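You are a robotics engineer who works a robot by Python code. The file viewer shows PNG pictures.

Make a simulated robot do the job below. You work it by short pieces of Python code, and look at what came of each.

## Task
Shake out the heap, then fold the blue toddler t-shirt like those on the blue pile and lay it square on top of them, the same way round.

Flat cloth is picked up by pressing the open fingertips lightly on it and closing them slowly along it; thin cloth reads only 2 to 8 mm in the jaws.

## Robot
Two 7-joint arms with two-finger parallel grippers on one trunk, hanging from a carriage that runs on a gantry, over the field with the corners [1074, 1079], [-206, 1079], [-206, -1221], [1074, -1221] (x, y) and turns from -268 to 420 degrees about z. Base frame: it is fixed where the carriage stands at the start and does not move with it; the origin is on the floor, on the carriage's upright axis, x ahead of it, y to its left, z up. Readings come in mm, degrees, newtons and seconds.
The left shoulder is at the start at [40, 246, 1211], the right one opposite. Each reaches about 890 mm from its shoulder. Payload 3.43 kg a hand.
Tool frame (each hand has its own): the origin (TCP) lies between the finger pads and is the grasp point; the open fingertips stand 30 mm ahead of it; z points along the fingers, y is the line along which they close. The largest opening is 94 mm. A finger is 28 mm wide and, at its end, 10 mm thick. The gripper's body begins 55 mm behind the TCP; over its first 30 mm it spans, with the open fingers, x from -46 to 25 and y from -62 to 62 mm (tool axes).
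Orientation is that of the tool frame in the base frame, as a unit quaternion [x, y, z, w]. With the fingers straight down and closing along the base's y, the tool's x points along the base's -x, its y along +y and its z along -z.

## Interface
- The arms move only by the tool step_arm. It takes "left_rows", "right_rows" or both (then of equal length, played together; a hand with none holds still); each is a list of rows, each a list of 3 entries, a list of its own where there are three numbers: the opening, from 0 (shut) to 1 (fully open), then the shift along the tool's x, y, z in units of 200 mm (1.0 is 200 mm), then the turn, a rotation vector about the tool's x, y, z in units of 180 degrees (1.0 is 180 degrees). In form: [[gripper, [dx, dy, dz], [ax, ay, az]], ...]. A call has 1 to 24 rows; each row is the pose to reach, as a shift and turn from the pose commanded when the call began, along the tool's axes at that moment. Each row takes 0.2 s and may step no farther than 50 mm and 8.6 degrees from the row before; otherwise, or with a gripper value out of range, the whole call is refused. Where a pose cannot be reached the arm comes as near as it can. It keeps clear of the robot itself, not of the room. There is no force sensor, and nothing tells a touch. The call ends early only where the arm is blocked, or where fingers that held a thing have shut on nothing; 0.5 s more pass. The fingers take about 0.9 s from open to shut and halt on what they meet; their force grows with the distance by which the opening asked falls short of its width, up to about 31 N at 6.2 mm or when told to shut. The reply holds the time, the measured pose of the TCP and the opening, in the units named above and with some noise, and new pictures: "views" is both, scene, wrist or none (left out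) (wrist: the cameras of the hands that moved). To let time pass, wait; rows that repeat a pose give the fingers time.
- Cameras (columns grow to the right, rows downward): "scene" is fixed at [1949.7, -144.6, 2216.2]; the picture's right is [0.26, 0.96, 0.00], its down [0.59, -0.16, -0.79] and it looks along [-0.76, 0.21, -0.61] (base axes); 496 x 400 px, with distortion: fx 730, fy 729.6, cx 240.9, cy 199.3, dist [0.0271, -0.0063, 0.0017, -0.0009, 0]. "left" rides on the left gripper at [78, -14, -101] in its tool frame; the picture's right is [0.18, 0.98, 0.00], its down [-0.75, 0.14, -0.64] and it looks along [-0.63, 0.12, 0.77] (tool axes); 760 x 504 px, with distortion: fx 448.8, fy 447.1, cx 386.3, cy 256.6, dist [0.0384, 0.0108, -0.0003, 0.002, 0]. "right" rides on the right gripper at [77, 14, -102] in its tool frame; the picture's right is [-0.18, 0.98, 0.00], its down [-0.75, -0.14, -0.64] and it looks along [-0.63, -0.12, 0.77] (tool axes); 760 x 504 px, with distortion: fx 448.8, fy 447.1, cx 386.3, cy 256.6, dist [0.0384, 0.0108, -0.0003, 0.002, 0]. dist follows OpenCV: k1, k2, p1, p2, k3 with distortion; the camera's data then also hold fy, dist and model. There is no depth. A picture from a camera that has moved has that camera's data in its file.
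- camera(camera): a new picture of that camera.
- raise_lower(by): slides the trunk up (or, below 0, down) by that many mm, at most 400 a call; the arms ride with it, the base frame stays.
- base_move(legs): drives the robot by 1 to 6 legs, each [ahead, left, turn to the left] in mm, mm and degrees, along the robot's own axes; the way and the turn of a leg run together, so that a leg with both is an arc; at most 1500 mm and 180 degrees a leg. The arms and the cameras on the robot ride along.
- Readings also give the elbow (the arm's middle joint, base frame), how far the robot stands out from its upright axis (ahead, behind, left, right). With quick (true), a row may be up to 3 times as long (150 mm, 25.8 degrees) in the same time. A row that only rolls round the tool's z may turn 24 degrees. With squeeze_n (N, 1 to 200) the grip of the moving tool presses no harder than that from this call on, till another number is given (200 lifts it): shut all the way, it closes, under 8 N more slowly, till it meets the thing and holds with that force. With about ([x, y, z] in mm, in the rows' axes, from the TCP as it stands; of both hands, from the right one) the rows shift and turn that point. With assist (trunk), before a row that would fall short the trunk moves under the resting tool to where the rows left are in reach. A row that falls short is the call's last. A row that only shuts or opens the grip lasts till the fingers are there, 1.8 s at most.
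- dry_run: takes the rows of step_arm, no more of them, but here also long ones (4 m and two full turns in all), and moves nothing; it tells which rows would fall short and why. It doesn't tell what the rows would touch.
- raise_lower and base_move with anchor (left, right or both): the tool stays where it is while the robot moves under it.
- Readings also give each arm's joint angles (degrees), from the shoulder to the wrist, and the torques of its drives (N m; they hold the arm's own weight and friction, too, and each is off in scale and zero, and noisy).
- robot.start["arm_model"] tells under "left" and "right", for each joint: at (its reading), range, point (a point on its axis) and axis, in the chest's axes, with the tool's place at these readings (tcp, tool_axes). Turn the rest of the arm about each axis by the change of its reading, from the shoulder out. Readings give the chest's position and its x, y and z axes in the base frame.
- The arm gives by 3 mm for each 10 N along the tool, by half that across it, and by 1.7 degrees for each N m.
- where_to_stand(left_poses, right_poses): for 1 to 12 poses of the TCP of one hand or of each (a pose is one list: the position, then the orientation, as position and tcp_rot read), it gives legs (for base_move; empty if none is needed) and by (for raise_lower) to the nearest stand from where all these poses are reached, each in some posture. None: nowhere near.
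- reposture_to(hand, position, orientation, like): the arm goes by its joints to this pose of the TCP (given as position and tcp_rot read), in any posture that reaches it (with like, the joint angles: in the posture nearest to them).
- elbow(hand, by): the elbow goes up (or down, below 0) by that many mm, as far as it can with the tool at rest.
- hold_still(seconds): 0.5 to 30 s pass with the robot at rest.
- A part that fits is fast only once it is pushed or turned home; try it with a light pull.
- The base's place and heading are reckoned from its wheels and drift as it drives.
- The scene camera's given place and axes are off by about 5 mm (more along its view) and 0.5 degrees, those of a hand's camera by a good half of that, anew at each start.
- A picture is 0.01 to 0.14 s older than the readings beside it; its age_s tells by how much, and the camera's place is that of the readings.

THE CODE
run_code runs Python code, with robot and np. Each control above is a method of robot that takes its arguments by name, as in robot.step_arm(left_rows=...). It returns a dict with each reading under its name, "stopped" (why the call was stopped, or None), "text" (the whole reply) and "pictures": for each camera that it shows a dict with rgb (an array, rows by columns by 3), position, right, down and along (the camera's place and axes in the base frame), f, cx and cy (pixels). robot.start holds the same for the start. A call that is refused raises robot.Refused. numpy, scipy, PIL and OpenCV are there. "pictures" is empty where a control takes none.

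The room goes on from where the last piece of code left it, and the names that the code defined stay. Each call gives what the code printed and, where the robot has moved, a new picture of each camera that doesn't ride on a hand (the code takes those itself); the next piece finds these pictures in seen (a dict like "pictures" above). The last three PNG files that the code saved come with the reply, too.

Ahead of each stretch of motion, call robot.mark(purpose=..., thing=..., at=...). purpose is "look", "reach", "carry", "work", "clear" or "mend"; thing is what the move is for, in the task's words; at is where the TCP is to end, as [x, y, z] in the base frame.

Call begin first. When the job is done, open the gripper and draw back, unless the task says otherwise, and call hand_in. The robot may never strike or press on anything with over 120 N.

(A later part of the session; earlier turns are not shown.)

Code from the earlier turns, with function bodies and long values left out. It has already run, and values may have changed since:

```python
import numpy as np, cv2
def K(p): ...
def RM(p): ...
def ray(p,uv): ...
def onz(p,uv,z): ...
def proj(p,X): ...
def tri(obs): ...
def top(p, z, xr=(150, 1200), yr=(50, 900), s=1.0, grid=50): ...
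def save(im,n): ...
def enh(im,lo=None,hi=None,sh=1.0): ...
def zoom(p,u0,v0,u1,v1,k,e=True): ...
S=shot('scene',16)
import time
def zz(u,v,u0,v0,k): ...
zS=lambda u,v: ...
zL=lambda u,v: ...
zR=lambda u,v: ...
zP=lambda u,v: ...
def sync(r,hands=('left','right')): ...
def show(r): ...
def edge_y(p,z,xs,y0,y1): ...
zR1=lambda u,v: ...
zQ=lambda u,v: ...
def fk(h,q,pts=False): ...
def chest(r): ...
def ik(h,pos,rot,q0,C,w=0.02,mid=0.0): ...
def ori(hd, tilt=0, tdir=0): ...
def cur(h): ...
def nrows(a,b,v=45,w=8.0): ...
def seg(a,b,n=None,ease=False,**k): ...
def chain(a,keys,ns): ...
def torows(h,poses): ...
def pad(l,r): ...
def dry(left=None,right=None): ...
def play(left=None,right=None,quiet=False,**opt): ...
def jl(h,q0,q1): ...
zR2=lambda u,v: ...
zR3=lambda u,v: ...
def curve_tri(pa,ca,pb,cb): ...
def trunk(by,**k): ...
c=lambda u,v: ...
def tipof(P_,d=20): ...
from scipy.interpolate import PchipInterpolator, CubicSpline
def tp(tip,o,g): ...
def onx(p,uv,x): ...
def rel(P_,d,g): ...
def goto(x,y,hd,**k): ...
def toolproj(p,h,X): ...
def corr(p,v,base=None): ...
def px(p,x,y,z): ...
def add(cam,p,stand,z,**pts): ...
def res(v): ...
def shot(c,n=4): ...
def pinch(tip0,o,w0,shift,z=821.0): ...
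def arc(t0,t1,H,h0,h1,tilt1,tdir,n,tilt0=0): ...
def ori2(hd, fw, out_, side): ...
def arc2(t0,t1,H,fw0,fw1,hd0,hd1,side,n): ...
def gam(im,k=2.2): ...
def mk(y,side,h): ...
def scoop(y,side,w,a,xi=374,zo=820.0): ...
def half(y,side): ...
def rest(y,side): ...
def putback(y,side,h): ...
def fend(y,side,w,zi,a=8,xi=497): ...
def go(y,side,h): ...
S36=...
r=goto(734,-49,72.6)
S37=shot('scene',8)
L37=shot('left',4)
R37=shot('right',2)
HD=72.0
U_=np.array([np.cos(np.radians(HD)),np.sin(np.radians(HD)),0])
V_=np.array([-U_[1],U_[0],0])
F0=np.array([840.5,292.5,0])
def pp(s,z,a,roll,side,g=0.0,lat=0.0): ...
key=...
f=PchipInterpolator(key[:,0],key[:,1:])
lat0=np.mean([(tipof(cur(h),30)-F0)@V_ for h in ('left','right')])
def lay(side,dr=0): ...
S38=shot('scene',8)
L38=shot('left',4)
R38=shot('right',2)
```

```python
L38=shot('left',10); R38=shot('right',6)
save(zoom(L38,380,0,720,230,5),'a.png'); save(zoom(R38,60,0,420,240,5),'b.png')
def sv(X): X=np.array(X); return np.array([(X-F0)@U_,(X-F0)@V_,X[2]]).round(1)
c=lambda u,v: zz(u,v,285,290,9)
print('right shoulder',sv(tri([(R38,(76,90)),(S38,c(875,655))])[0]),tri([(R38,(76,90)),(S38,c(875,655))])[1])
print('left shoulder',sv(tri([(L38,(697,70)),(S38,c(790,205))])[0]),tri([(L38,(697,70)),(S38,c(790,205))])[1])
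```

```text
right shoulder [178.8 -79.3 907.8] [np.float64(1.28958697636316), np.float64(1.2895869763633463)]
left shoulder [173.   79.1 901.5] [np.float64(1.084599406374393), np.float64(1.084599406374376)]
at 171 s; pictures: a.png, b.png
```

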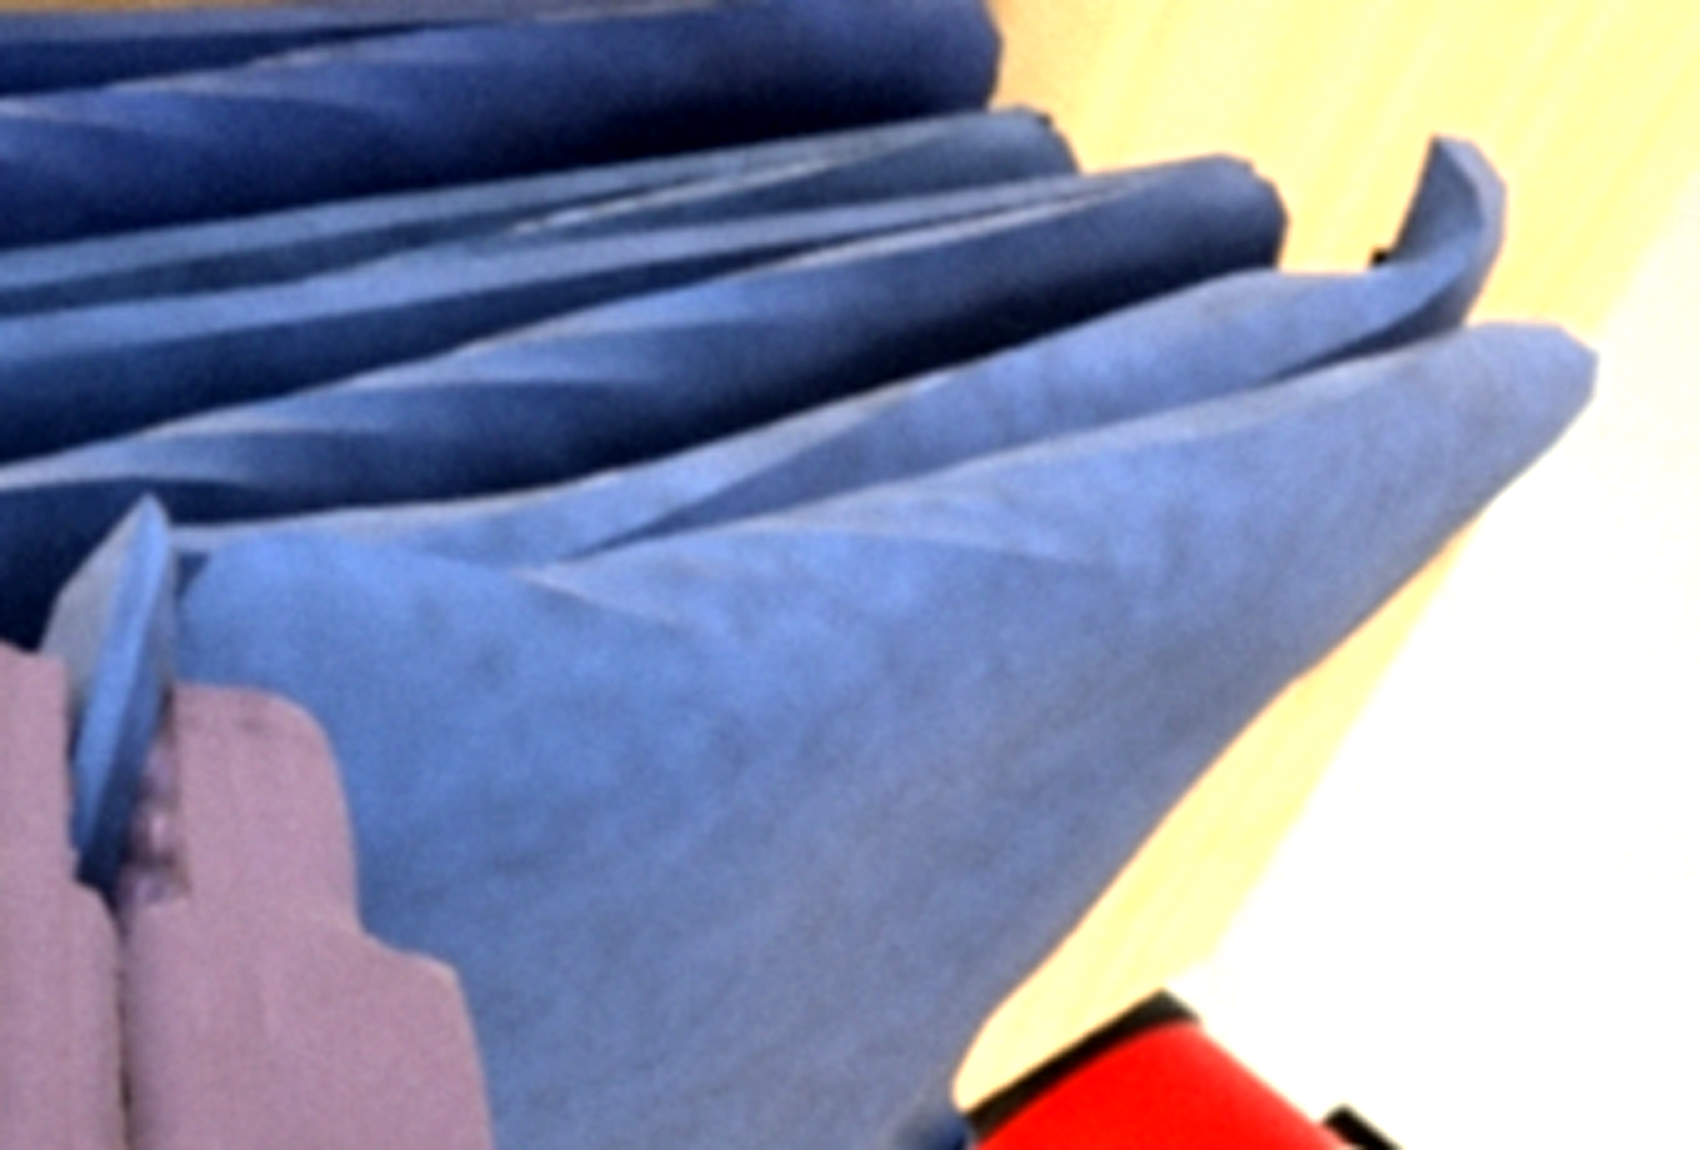

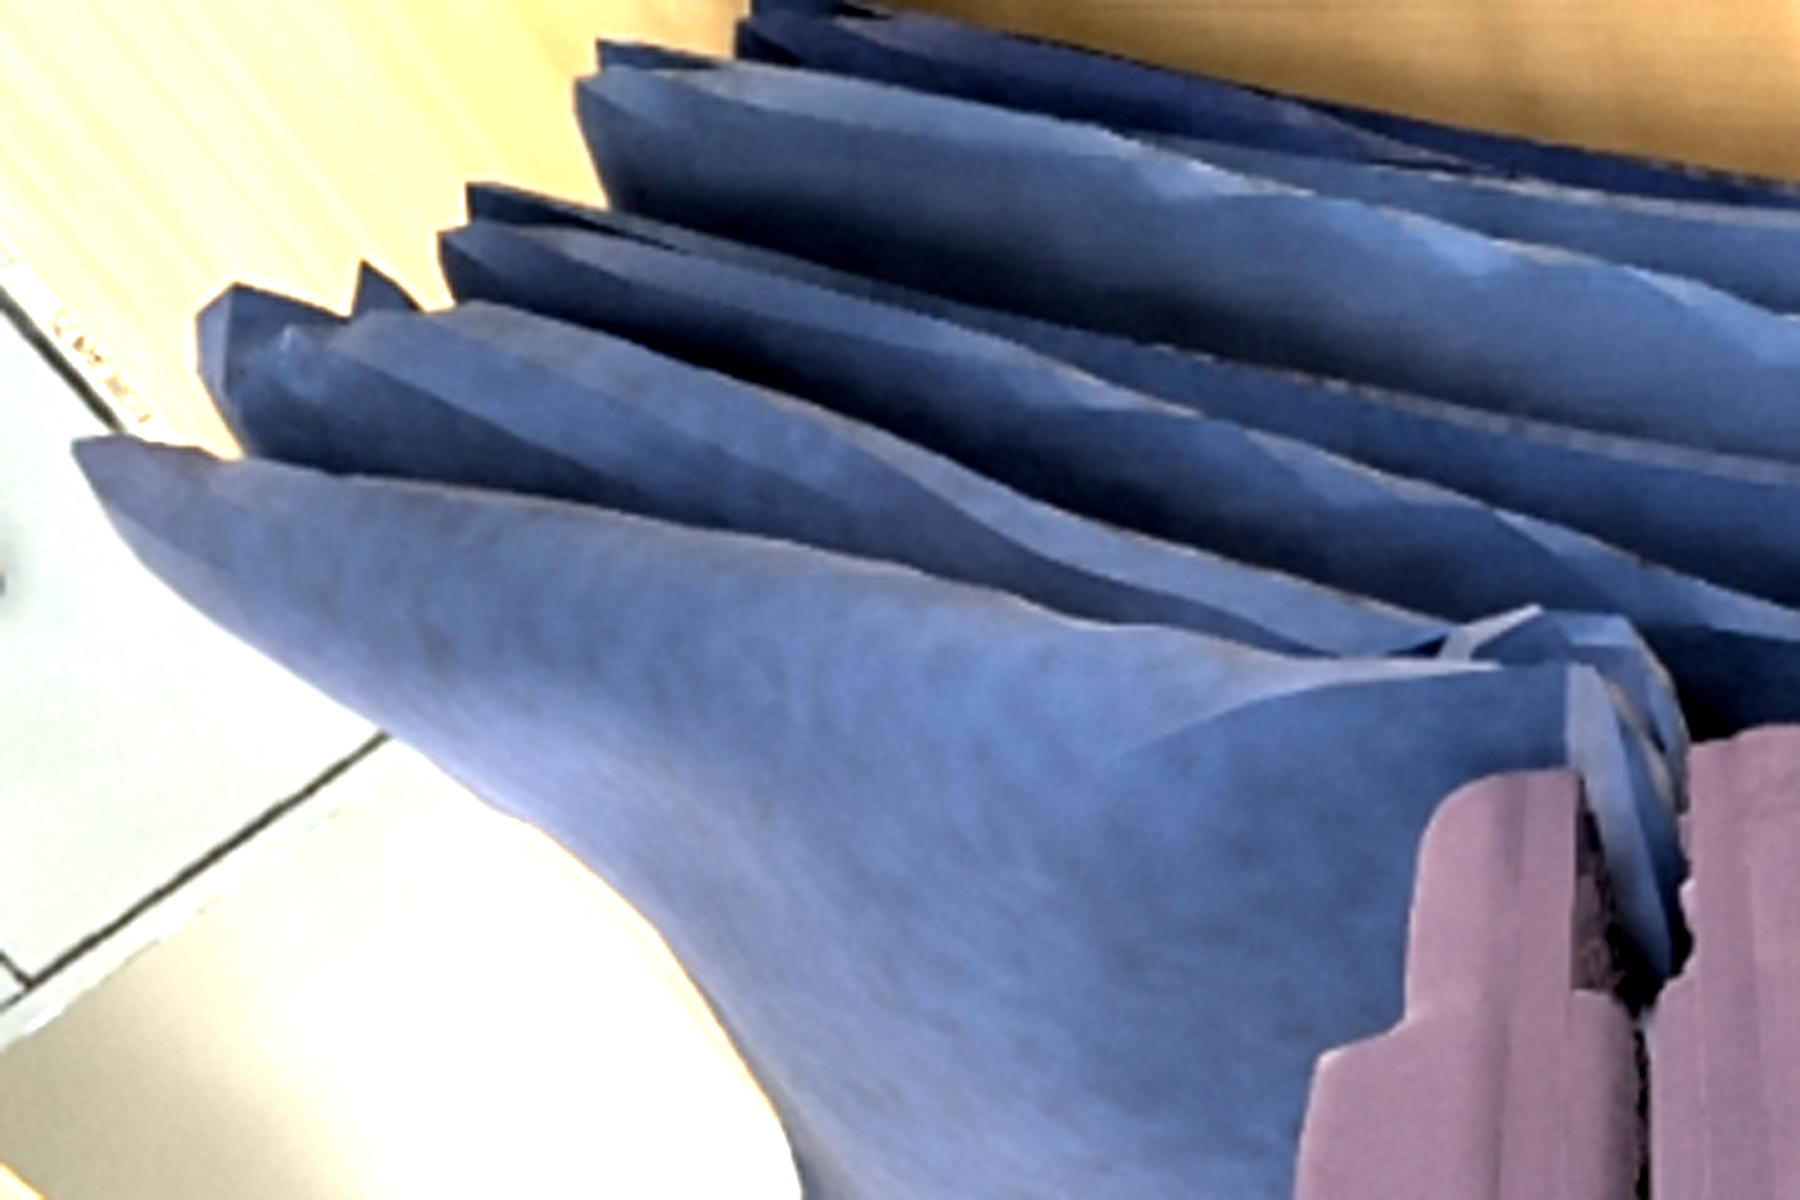

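```python
def fin(side): return seg(cur('left' if side>0 else 'right'),pp(11,886,37,9,side),3)
robot.mark(purpose='carry',thing='blue toddler t-shirt (folded) onto the blue pile',at=fin(-1)[-1][0].round().tolist())
def away(side):
    g=28/94; a=pp(11,888,37,9,side,g)
    return [pp(11,887,37,9,side,0.18),a,a]+chain(a,[pp(-22,915,37,10,side,g),pp(-30,985,24,10,side,0.45,side*35),pp(70,1110,2,6,side,0.7,side*115)],[3,3,6])
t=dry(fin(1)+away(1),fin(-1)+away(-1))
if 'every row' in t:
    play(fin(1),fin(-1),quiet=True)
    robot.mark(purpose='clear',thing='blue toddler t-shirt (folded)',at=away(-1)[-1][0].round().tolist())
    play(away(1),away(-1)); time.sleep(0.5)
    S39=shot('scene',8); L39=shot('left',6); R39=shot('right',3)
    save(np.vstack([enh(L39['rgb'][:340]),enh(R39['rgb'][:340])]),'b.png')
    save(np.hstack([top(p,895,(740,1020),(240,540),2.1) for p in (L39,R39,S39)]),'a.png'); save(zoom(S39,285,290,400,400,9),'c.png')
```

```text
left hand would fall short: row 9, 10, 11, 12, 13, 14, 15, 16, 17 (row 9: joint 4, 5 at its end (1 is at the shoulder); short by 14.0 mm and 0.0 degrees; another posture of the arm reaches the last pose; with assist the robot looks for a place from which the rows are in reach)
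right hand would fall short: row 9, 10, 11, 12, 13, 14, 15, 16, 17, 18 (row 9: joint 4, 5 at its end (1 is at the shoulder); short by 4.0 mm and 0.0 degrees; another posture of the arm reaches the last pose; with assist the robot looks for a place from which the rows are in reach)
at 171 s; pictures: scene
```

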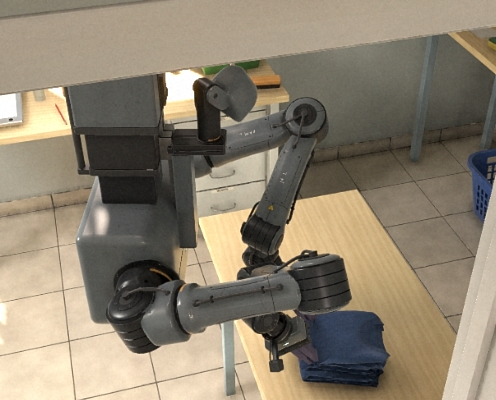

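```python
def fin(side): return seg(cur('left' if side>0 else 'right'),pp(11,886,34,9,side),3)
def away(side):
    g=28/94; a=pp(11,888,34,9,side,g)
    return [pp(11,887,34,9,side,0.18),a,a]+chain(a,[pp(-18,910,24,9,side,g),pp(-20,975,10,8,side,0.45,side*25),pp(75,1110,0,6,side,0.7,side*115)],[3,3,6])
t=dry(fin(1)+away(1),fin(-1)+away(-1))
if 'every row' in t:
    robot.mark(purpose='carry',thing='blue toddler t-shirt (folded) onto the blue pile',at=fin(-1)[-1][0].round().tolist())
    play(fin(1),fin(-1),quiet=True)
    robot.mark(purpose='clear',thing='blue toddler t-shirt (folded)',at=away(-1)[-1][0].round().tolist())
    play(away(1),away(-1)); time.sleep(0.5)
    S39=shot('scene',8); L39=shot('left',6); R39=shot('right',3)
    save(np.vstack([enh(L39['rgb'][:340]),enh(R39['rgb'][:340])]),'b.png')
    save(np.hstack([top(p,895,(740,1020),(240,540),2.1) for p in (L39,R39,S39)]),'a.png'); save(zoom(S39,285,290,400,400,9),'c.png')
```

```text
every row is in reach
stopped: None t 179.7 base [738.4, -52.0, 72.9] chest [740.5, -53.8, 1224.7]
left [694.1, 418.5, 1140.0] err [-0.2 -0.4  0.2] 0.1 w 65.5 q [137.7, 38.4, -119.3, 113.7, -71.6, 36.0, 72.1] el [396.0, 306.0, 1423.0]
right [1033.2, 308.6, 1140.3] err [ 0.1 -0.2  0.5] 0.3 w 65.8 q [137.1, 38.0, -117.7, 114.8, -71.0, 35.6, 76.2] el [1226.0, 51.0, 1423.0]
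at 180 s; pictures: scene, b.png, a.png, c.png
```

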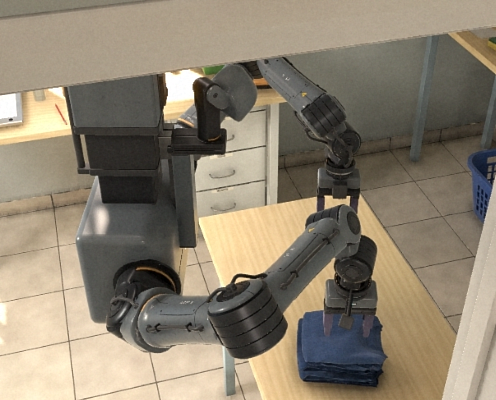

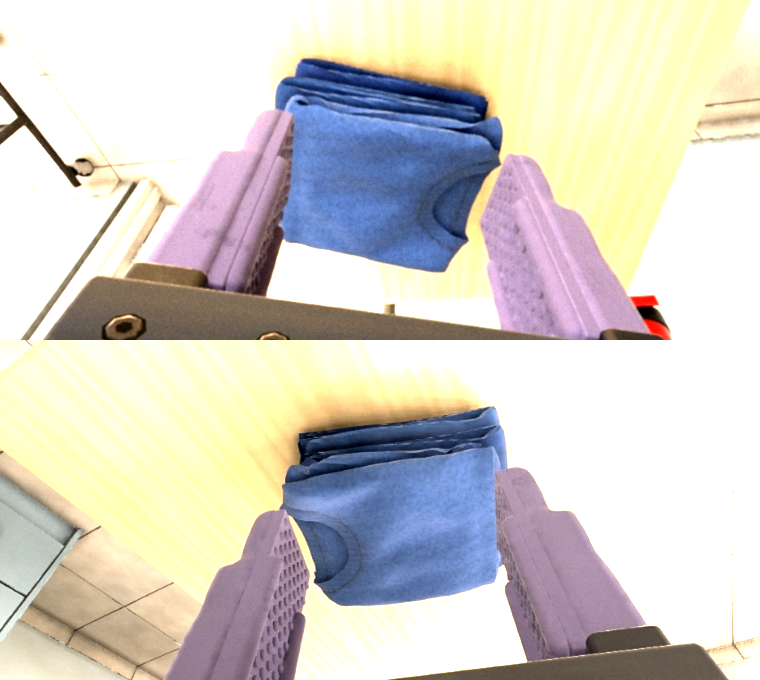

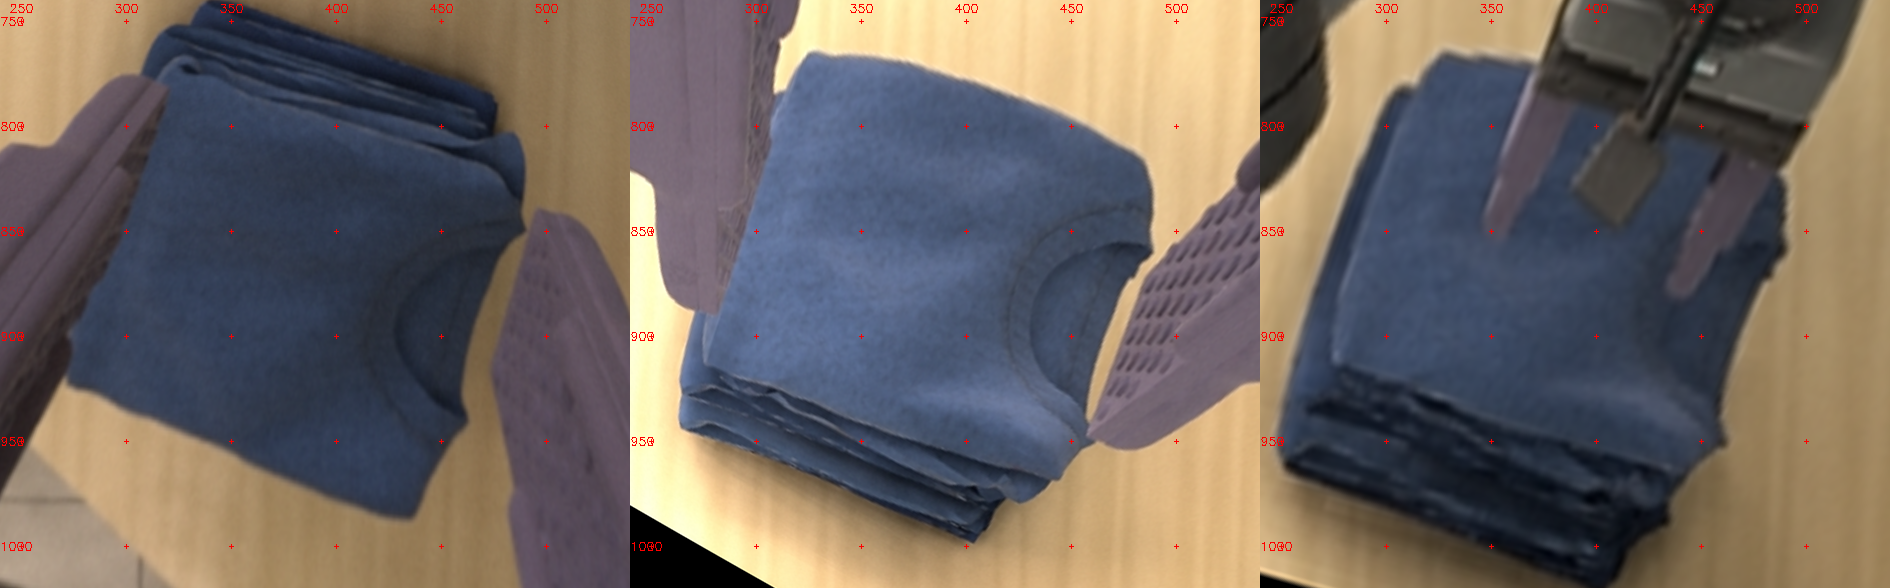

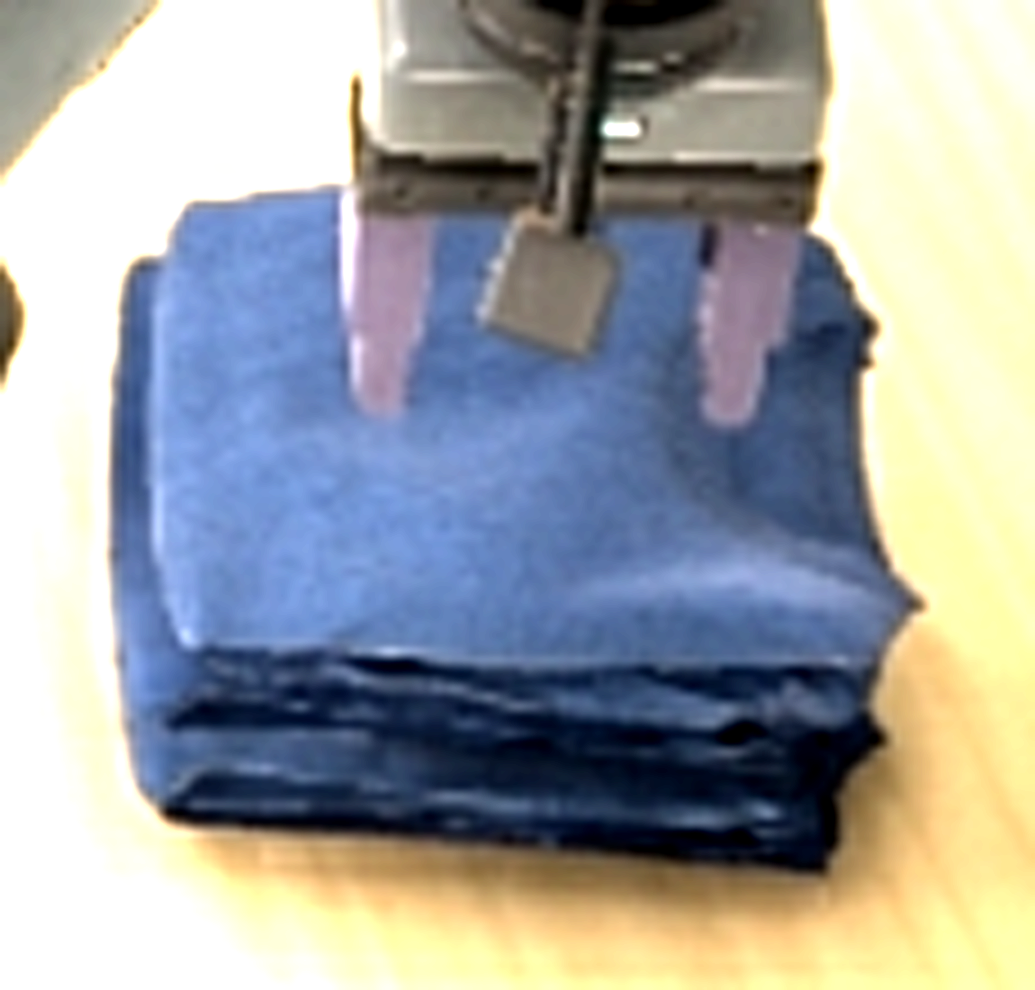

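```python
save(zoom(L39,260,45,520,285,6),'a.png'); save(zoom(R39,265,55,525,280,6),'b.png')
for n,l,rr in [('fold right',(923,272),(912,276)),('fold left',(777,322),(765,324)),('shoulder right',(987,437),(968,444)),('collar right',(941,463),(951,459)),('collar left',(849,490),(860,489)),('neck front',(897,428),(897,430))]:
    X,e=tri([(L39,px(L39,*l,895)),(R39,px(R39,*rr,895))]); print(n,sv(X),round(e[0],1))
for n,X in [('pile fold l',(768,315,872)),('pile fold r',(913,270,872)),('pile sh l',(813,477,872)),('pile sh r',(975,420,872)),('pile collar',(853.5,484.5,872)),('pile collar',(942,458.5,872))]: print(n,sv(X))
# has the pile itself moved? compare its lower edge in the scene camera with the start
a=S['rgb'][368:392,295:390].astype(float).mean(2); b=S39['rgb'][368:392,295:390].astype(float).mean(2)
def low(im): return np.array([np.argmax(np.gradient(im[:,u])) for u in (15,30,45,60,75)])
print(low(a),low(b))
```

```text
fold right [  7.4 -77.3 902.4] 0.3
fold left [  8.7  73.7 902.5] 0.8
shoulder right [178.5 -81.7 907.6] 0.4
collar right [195.6 -49.1 888. ] 0.4
collar left [194.5  48.3 887.9] 1.1
neck front [147.2 -11.7 895.4] 0.9
pile fold l [ -1.   75.9 872. ]
pile fold r [  1.  -75.9 872. ]
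pile sh l [167.   83.2 872. ]
pile sh r [162.8 -88.5 872. ]
pile collar [186.6  47.  872. ]
pile collar [189.2 -45.2 872. ]
[13 14 16 17 18] [13 14 10 17 11]
at 180 s; pictures: a.png, b.png
```

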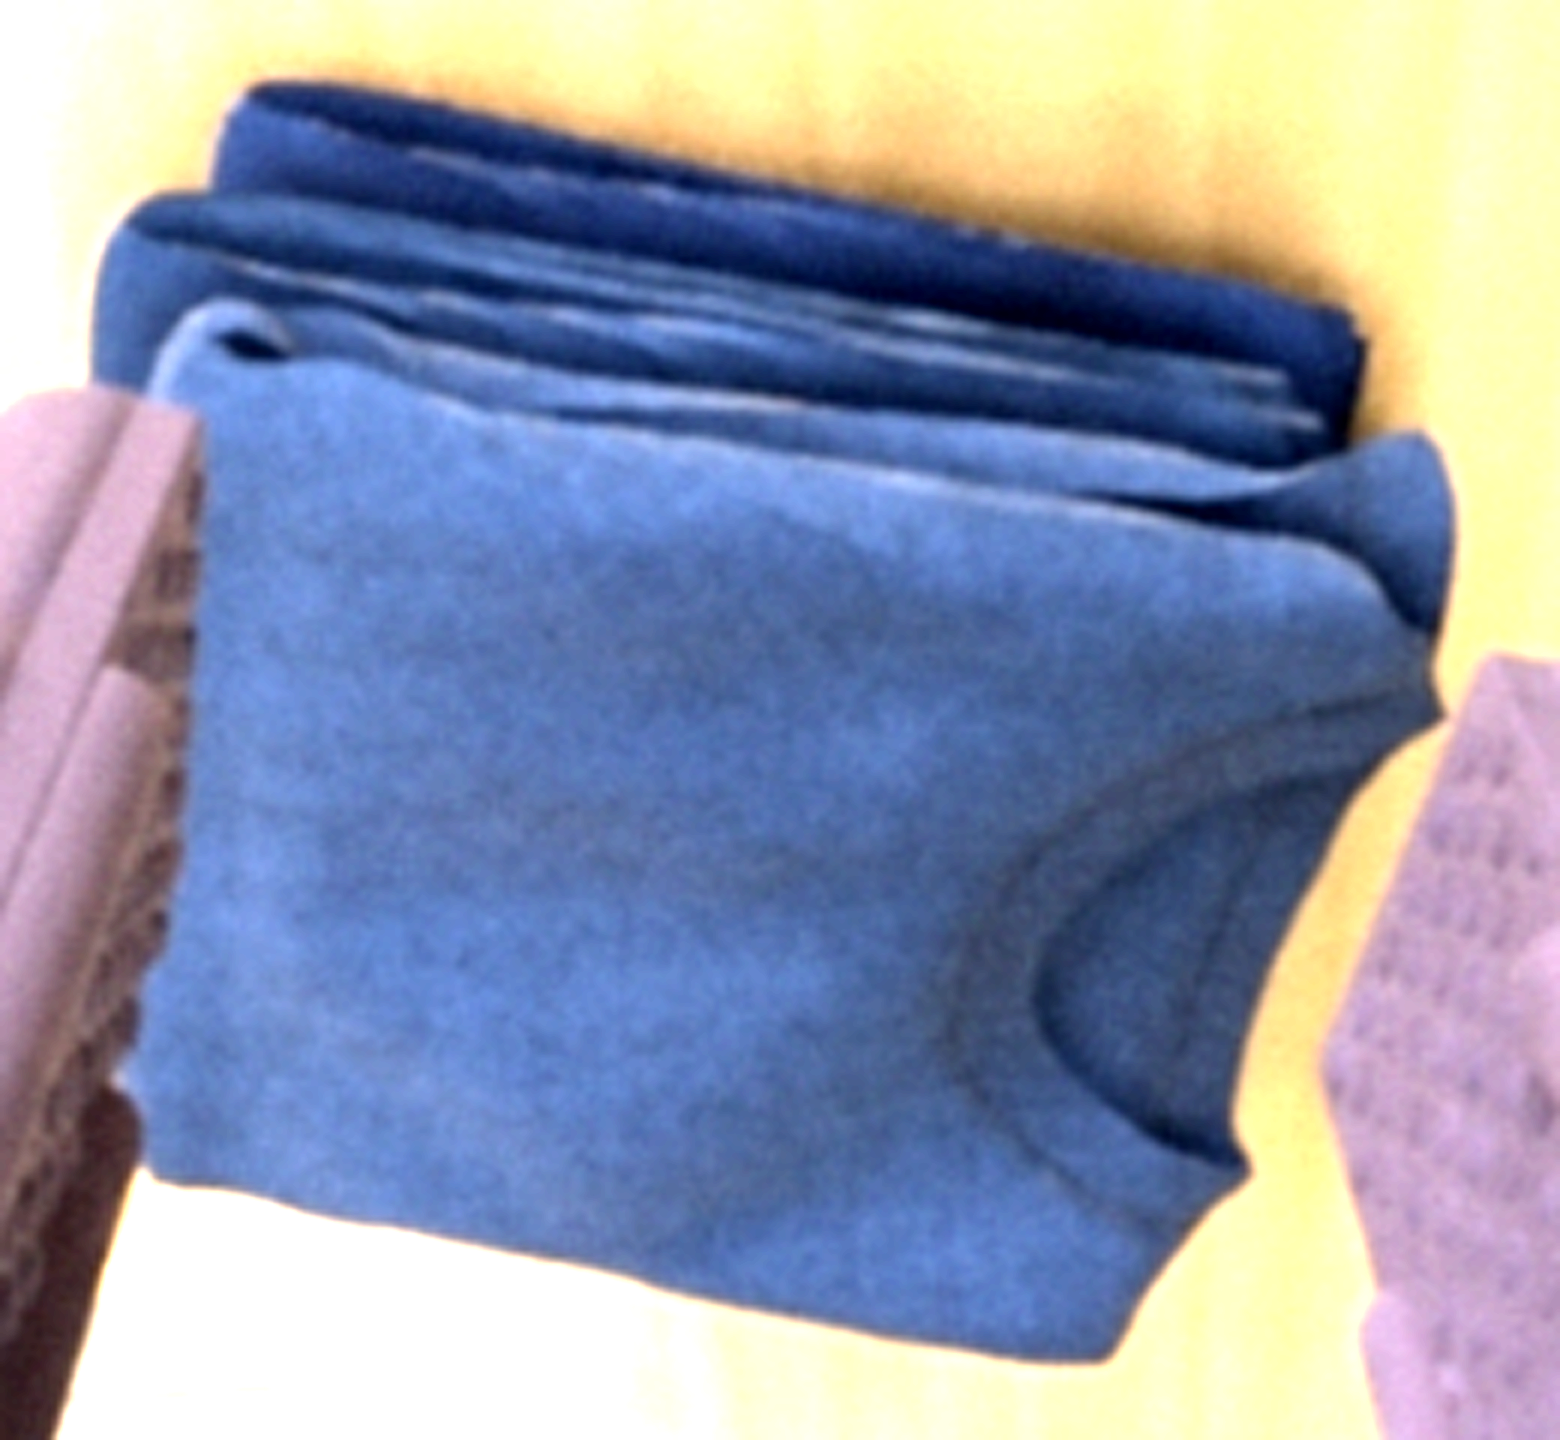

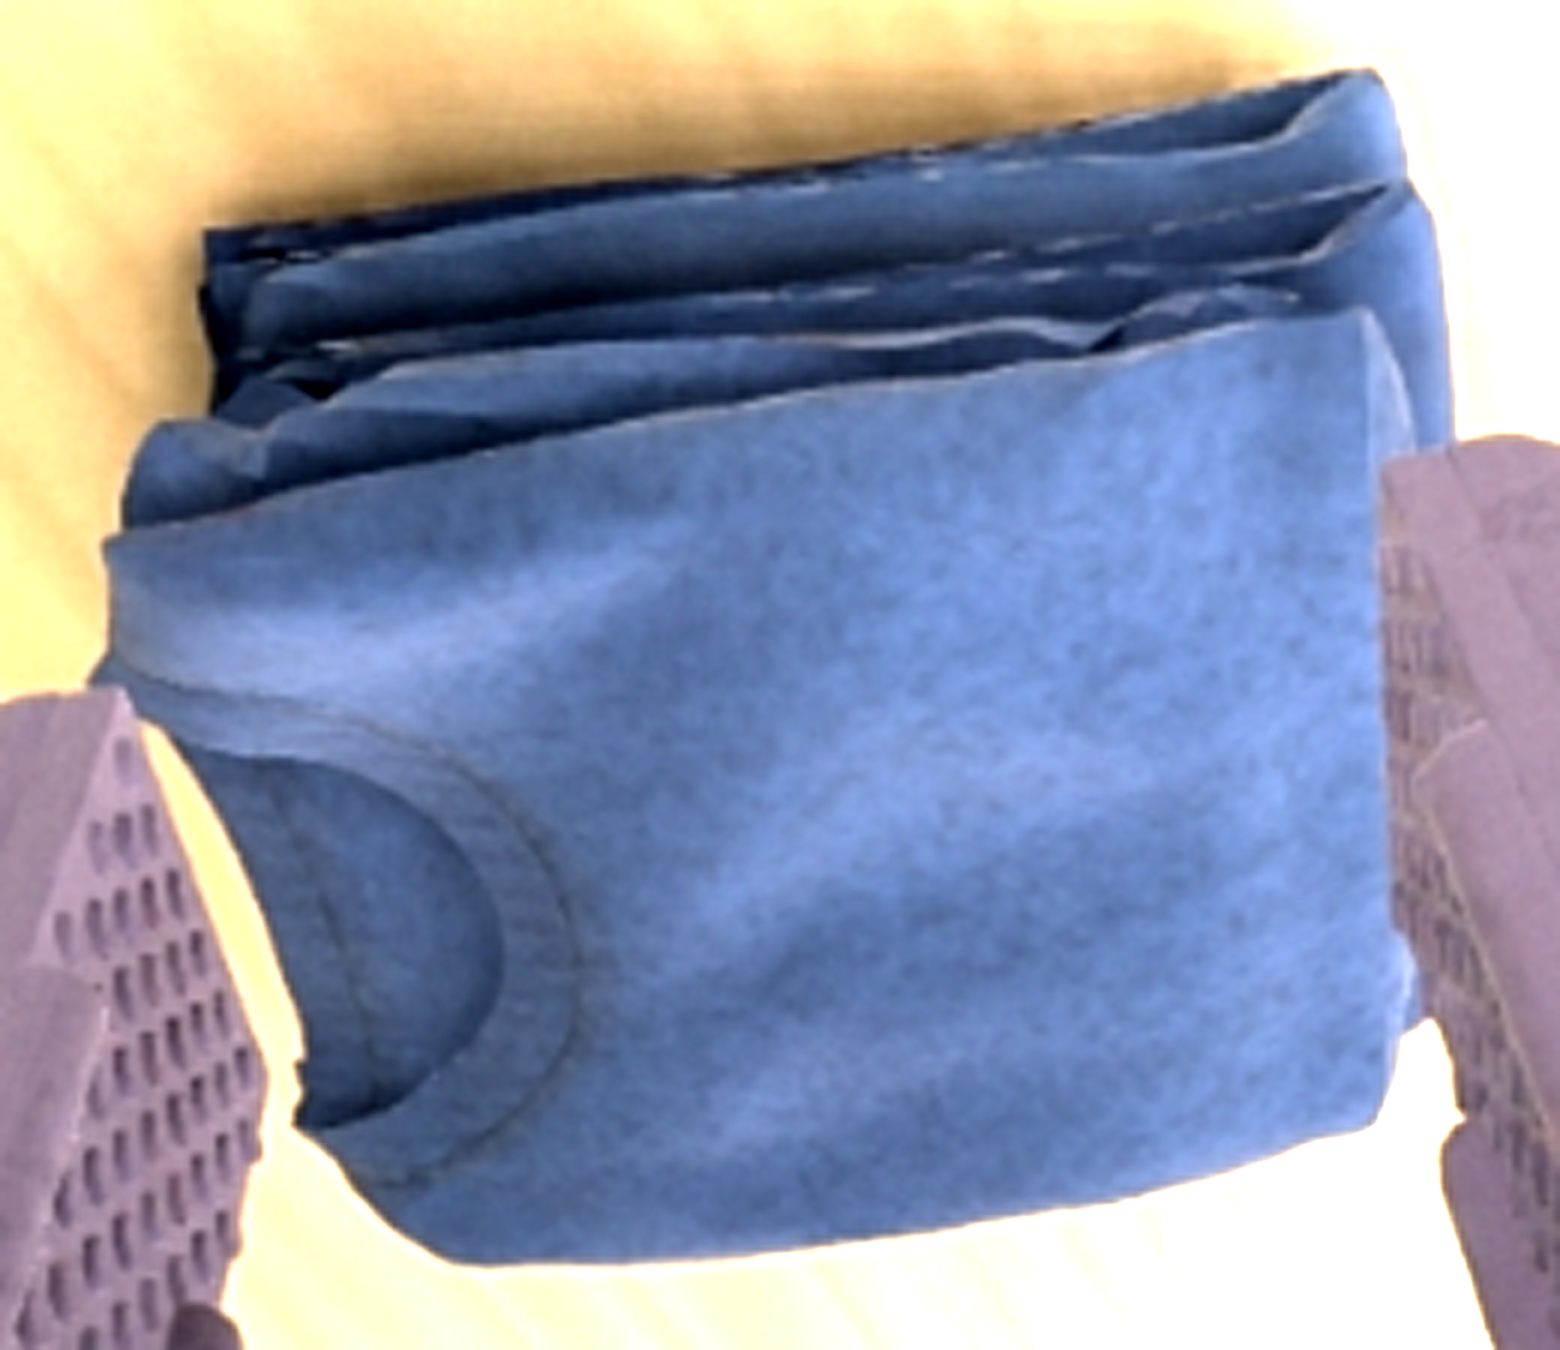

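```python
from PIL import Image
for c in ['scene','left','right']:
    r=robot.camera(camera=c)
    p=r['pictures'][c]
    im=Image.fromarray(p['rgb'])
    if c=='scene':
        im=im.resize((im.width*3,im.height*3),Image.LANCZOS)
    else:
        im=im.resize((int(im.width*1.5),int(im.height*1.5)),Image.LANCZOS)
    im.save(f'final_{c}.png')
print(r['text'][:1500])
```

```text
taken
at 180 s; pictures: final_scene.png, final_left.png, final_right.png
```

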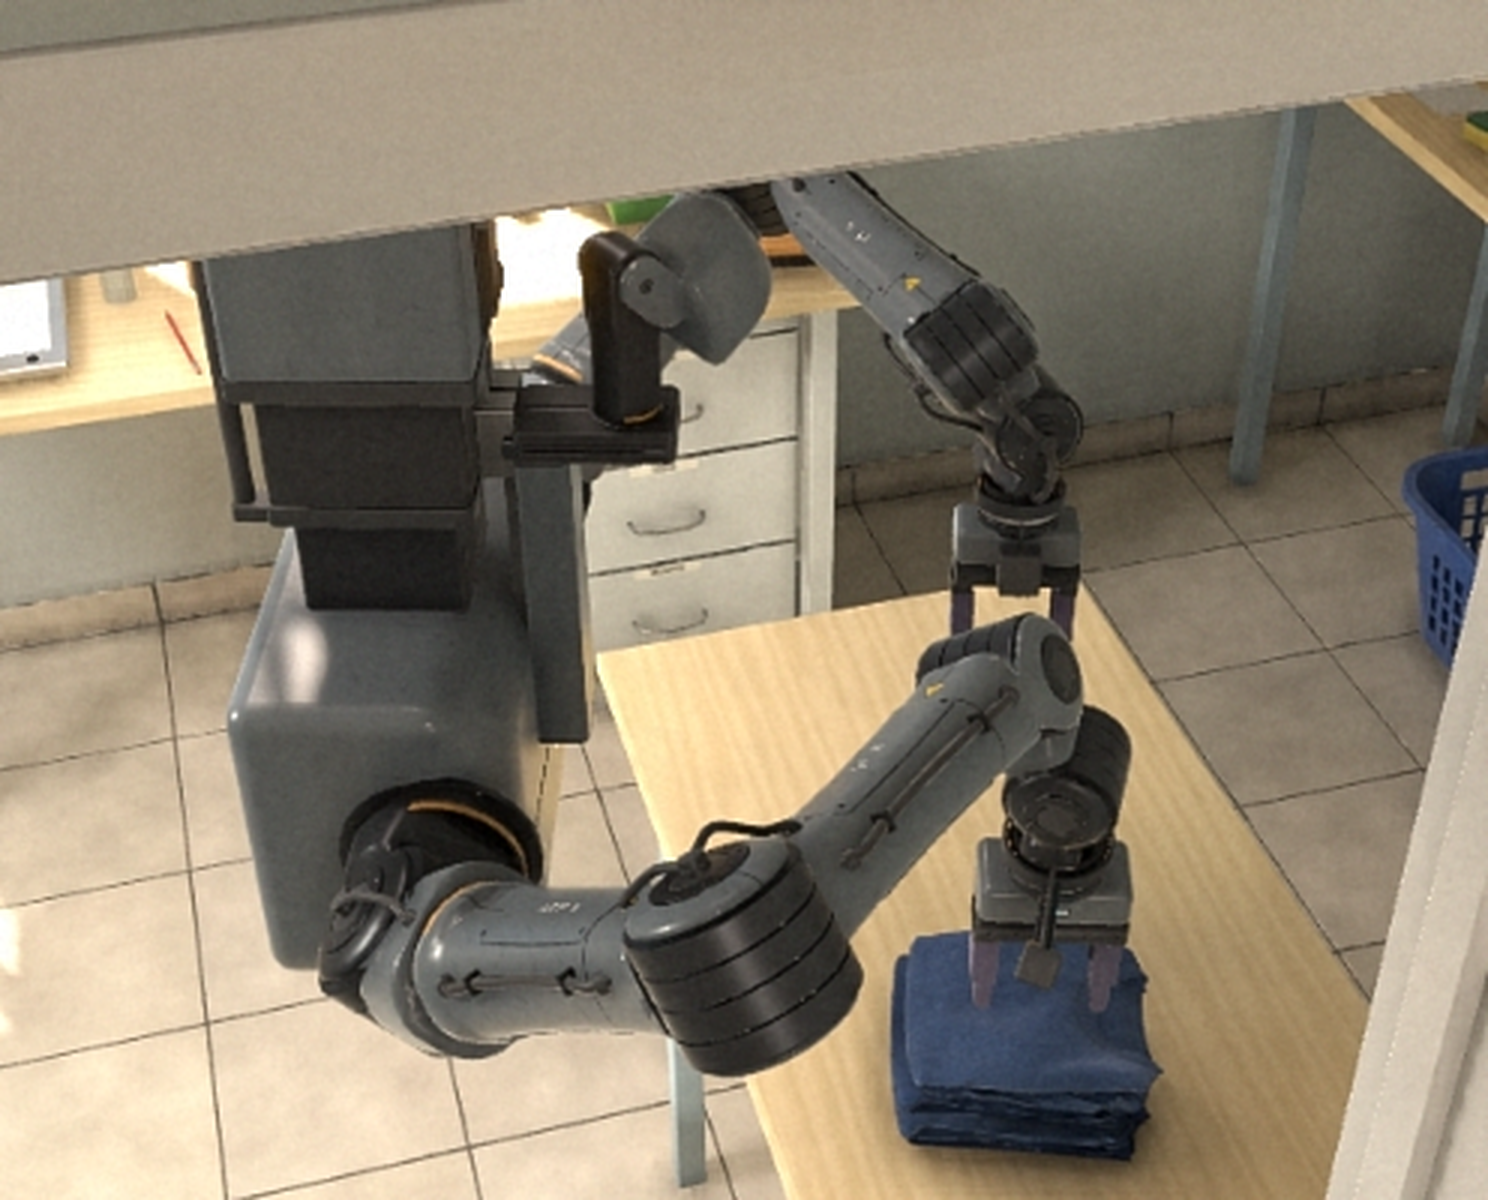

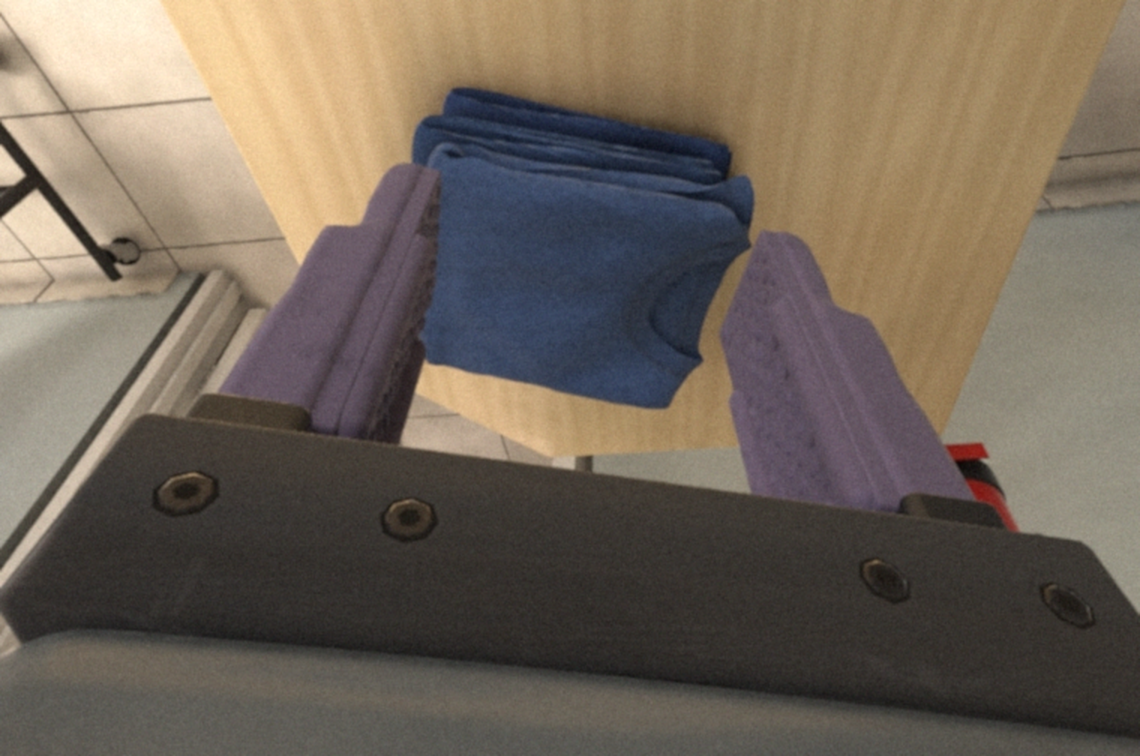

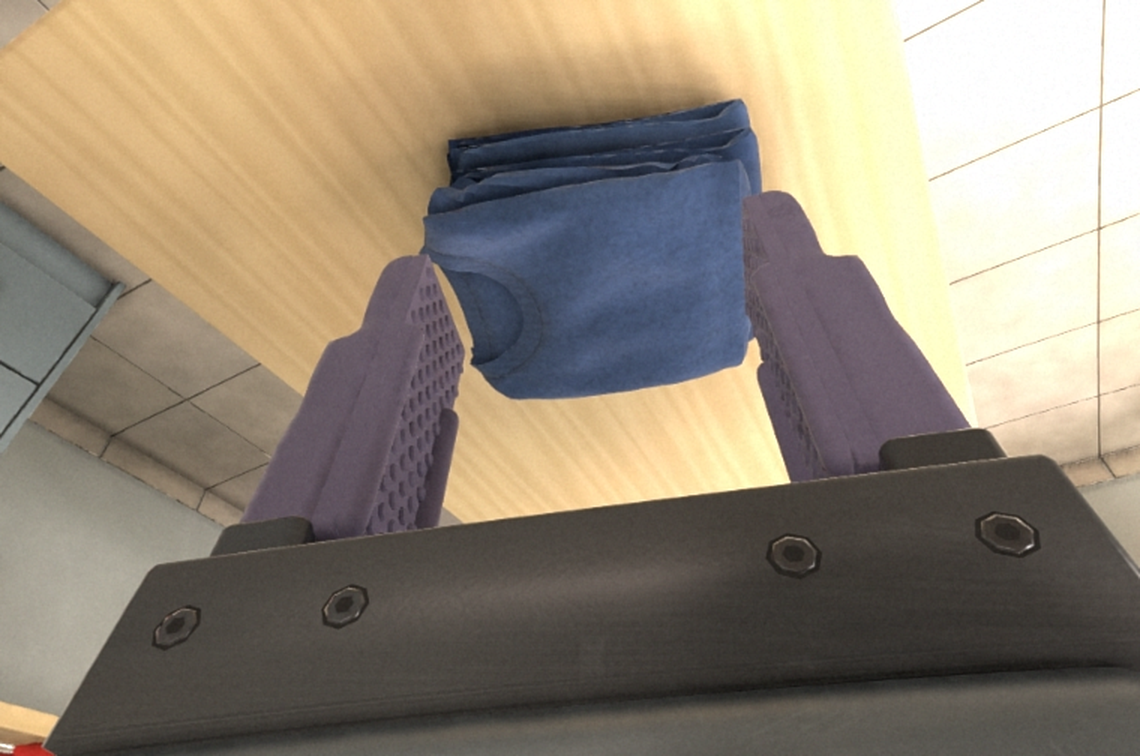

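Request:
hand_in()

```text
Handed in.
```

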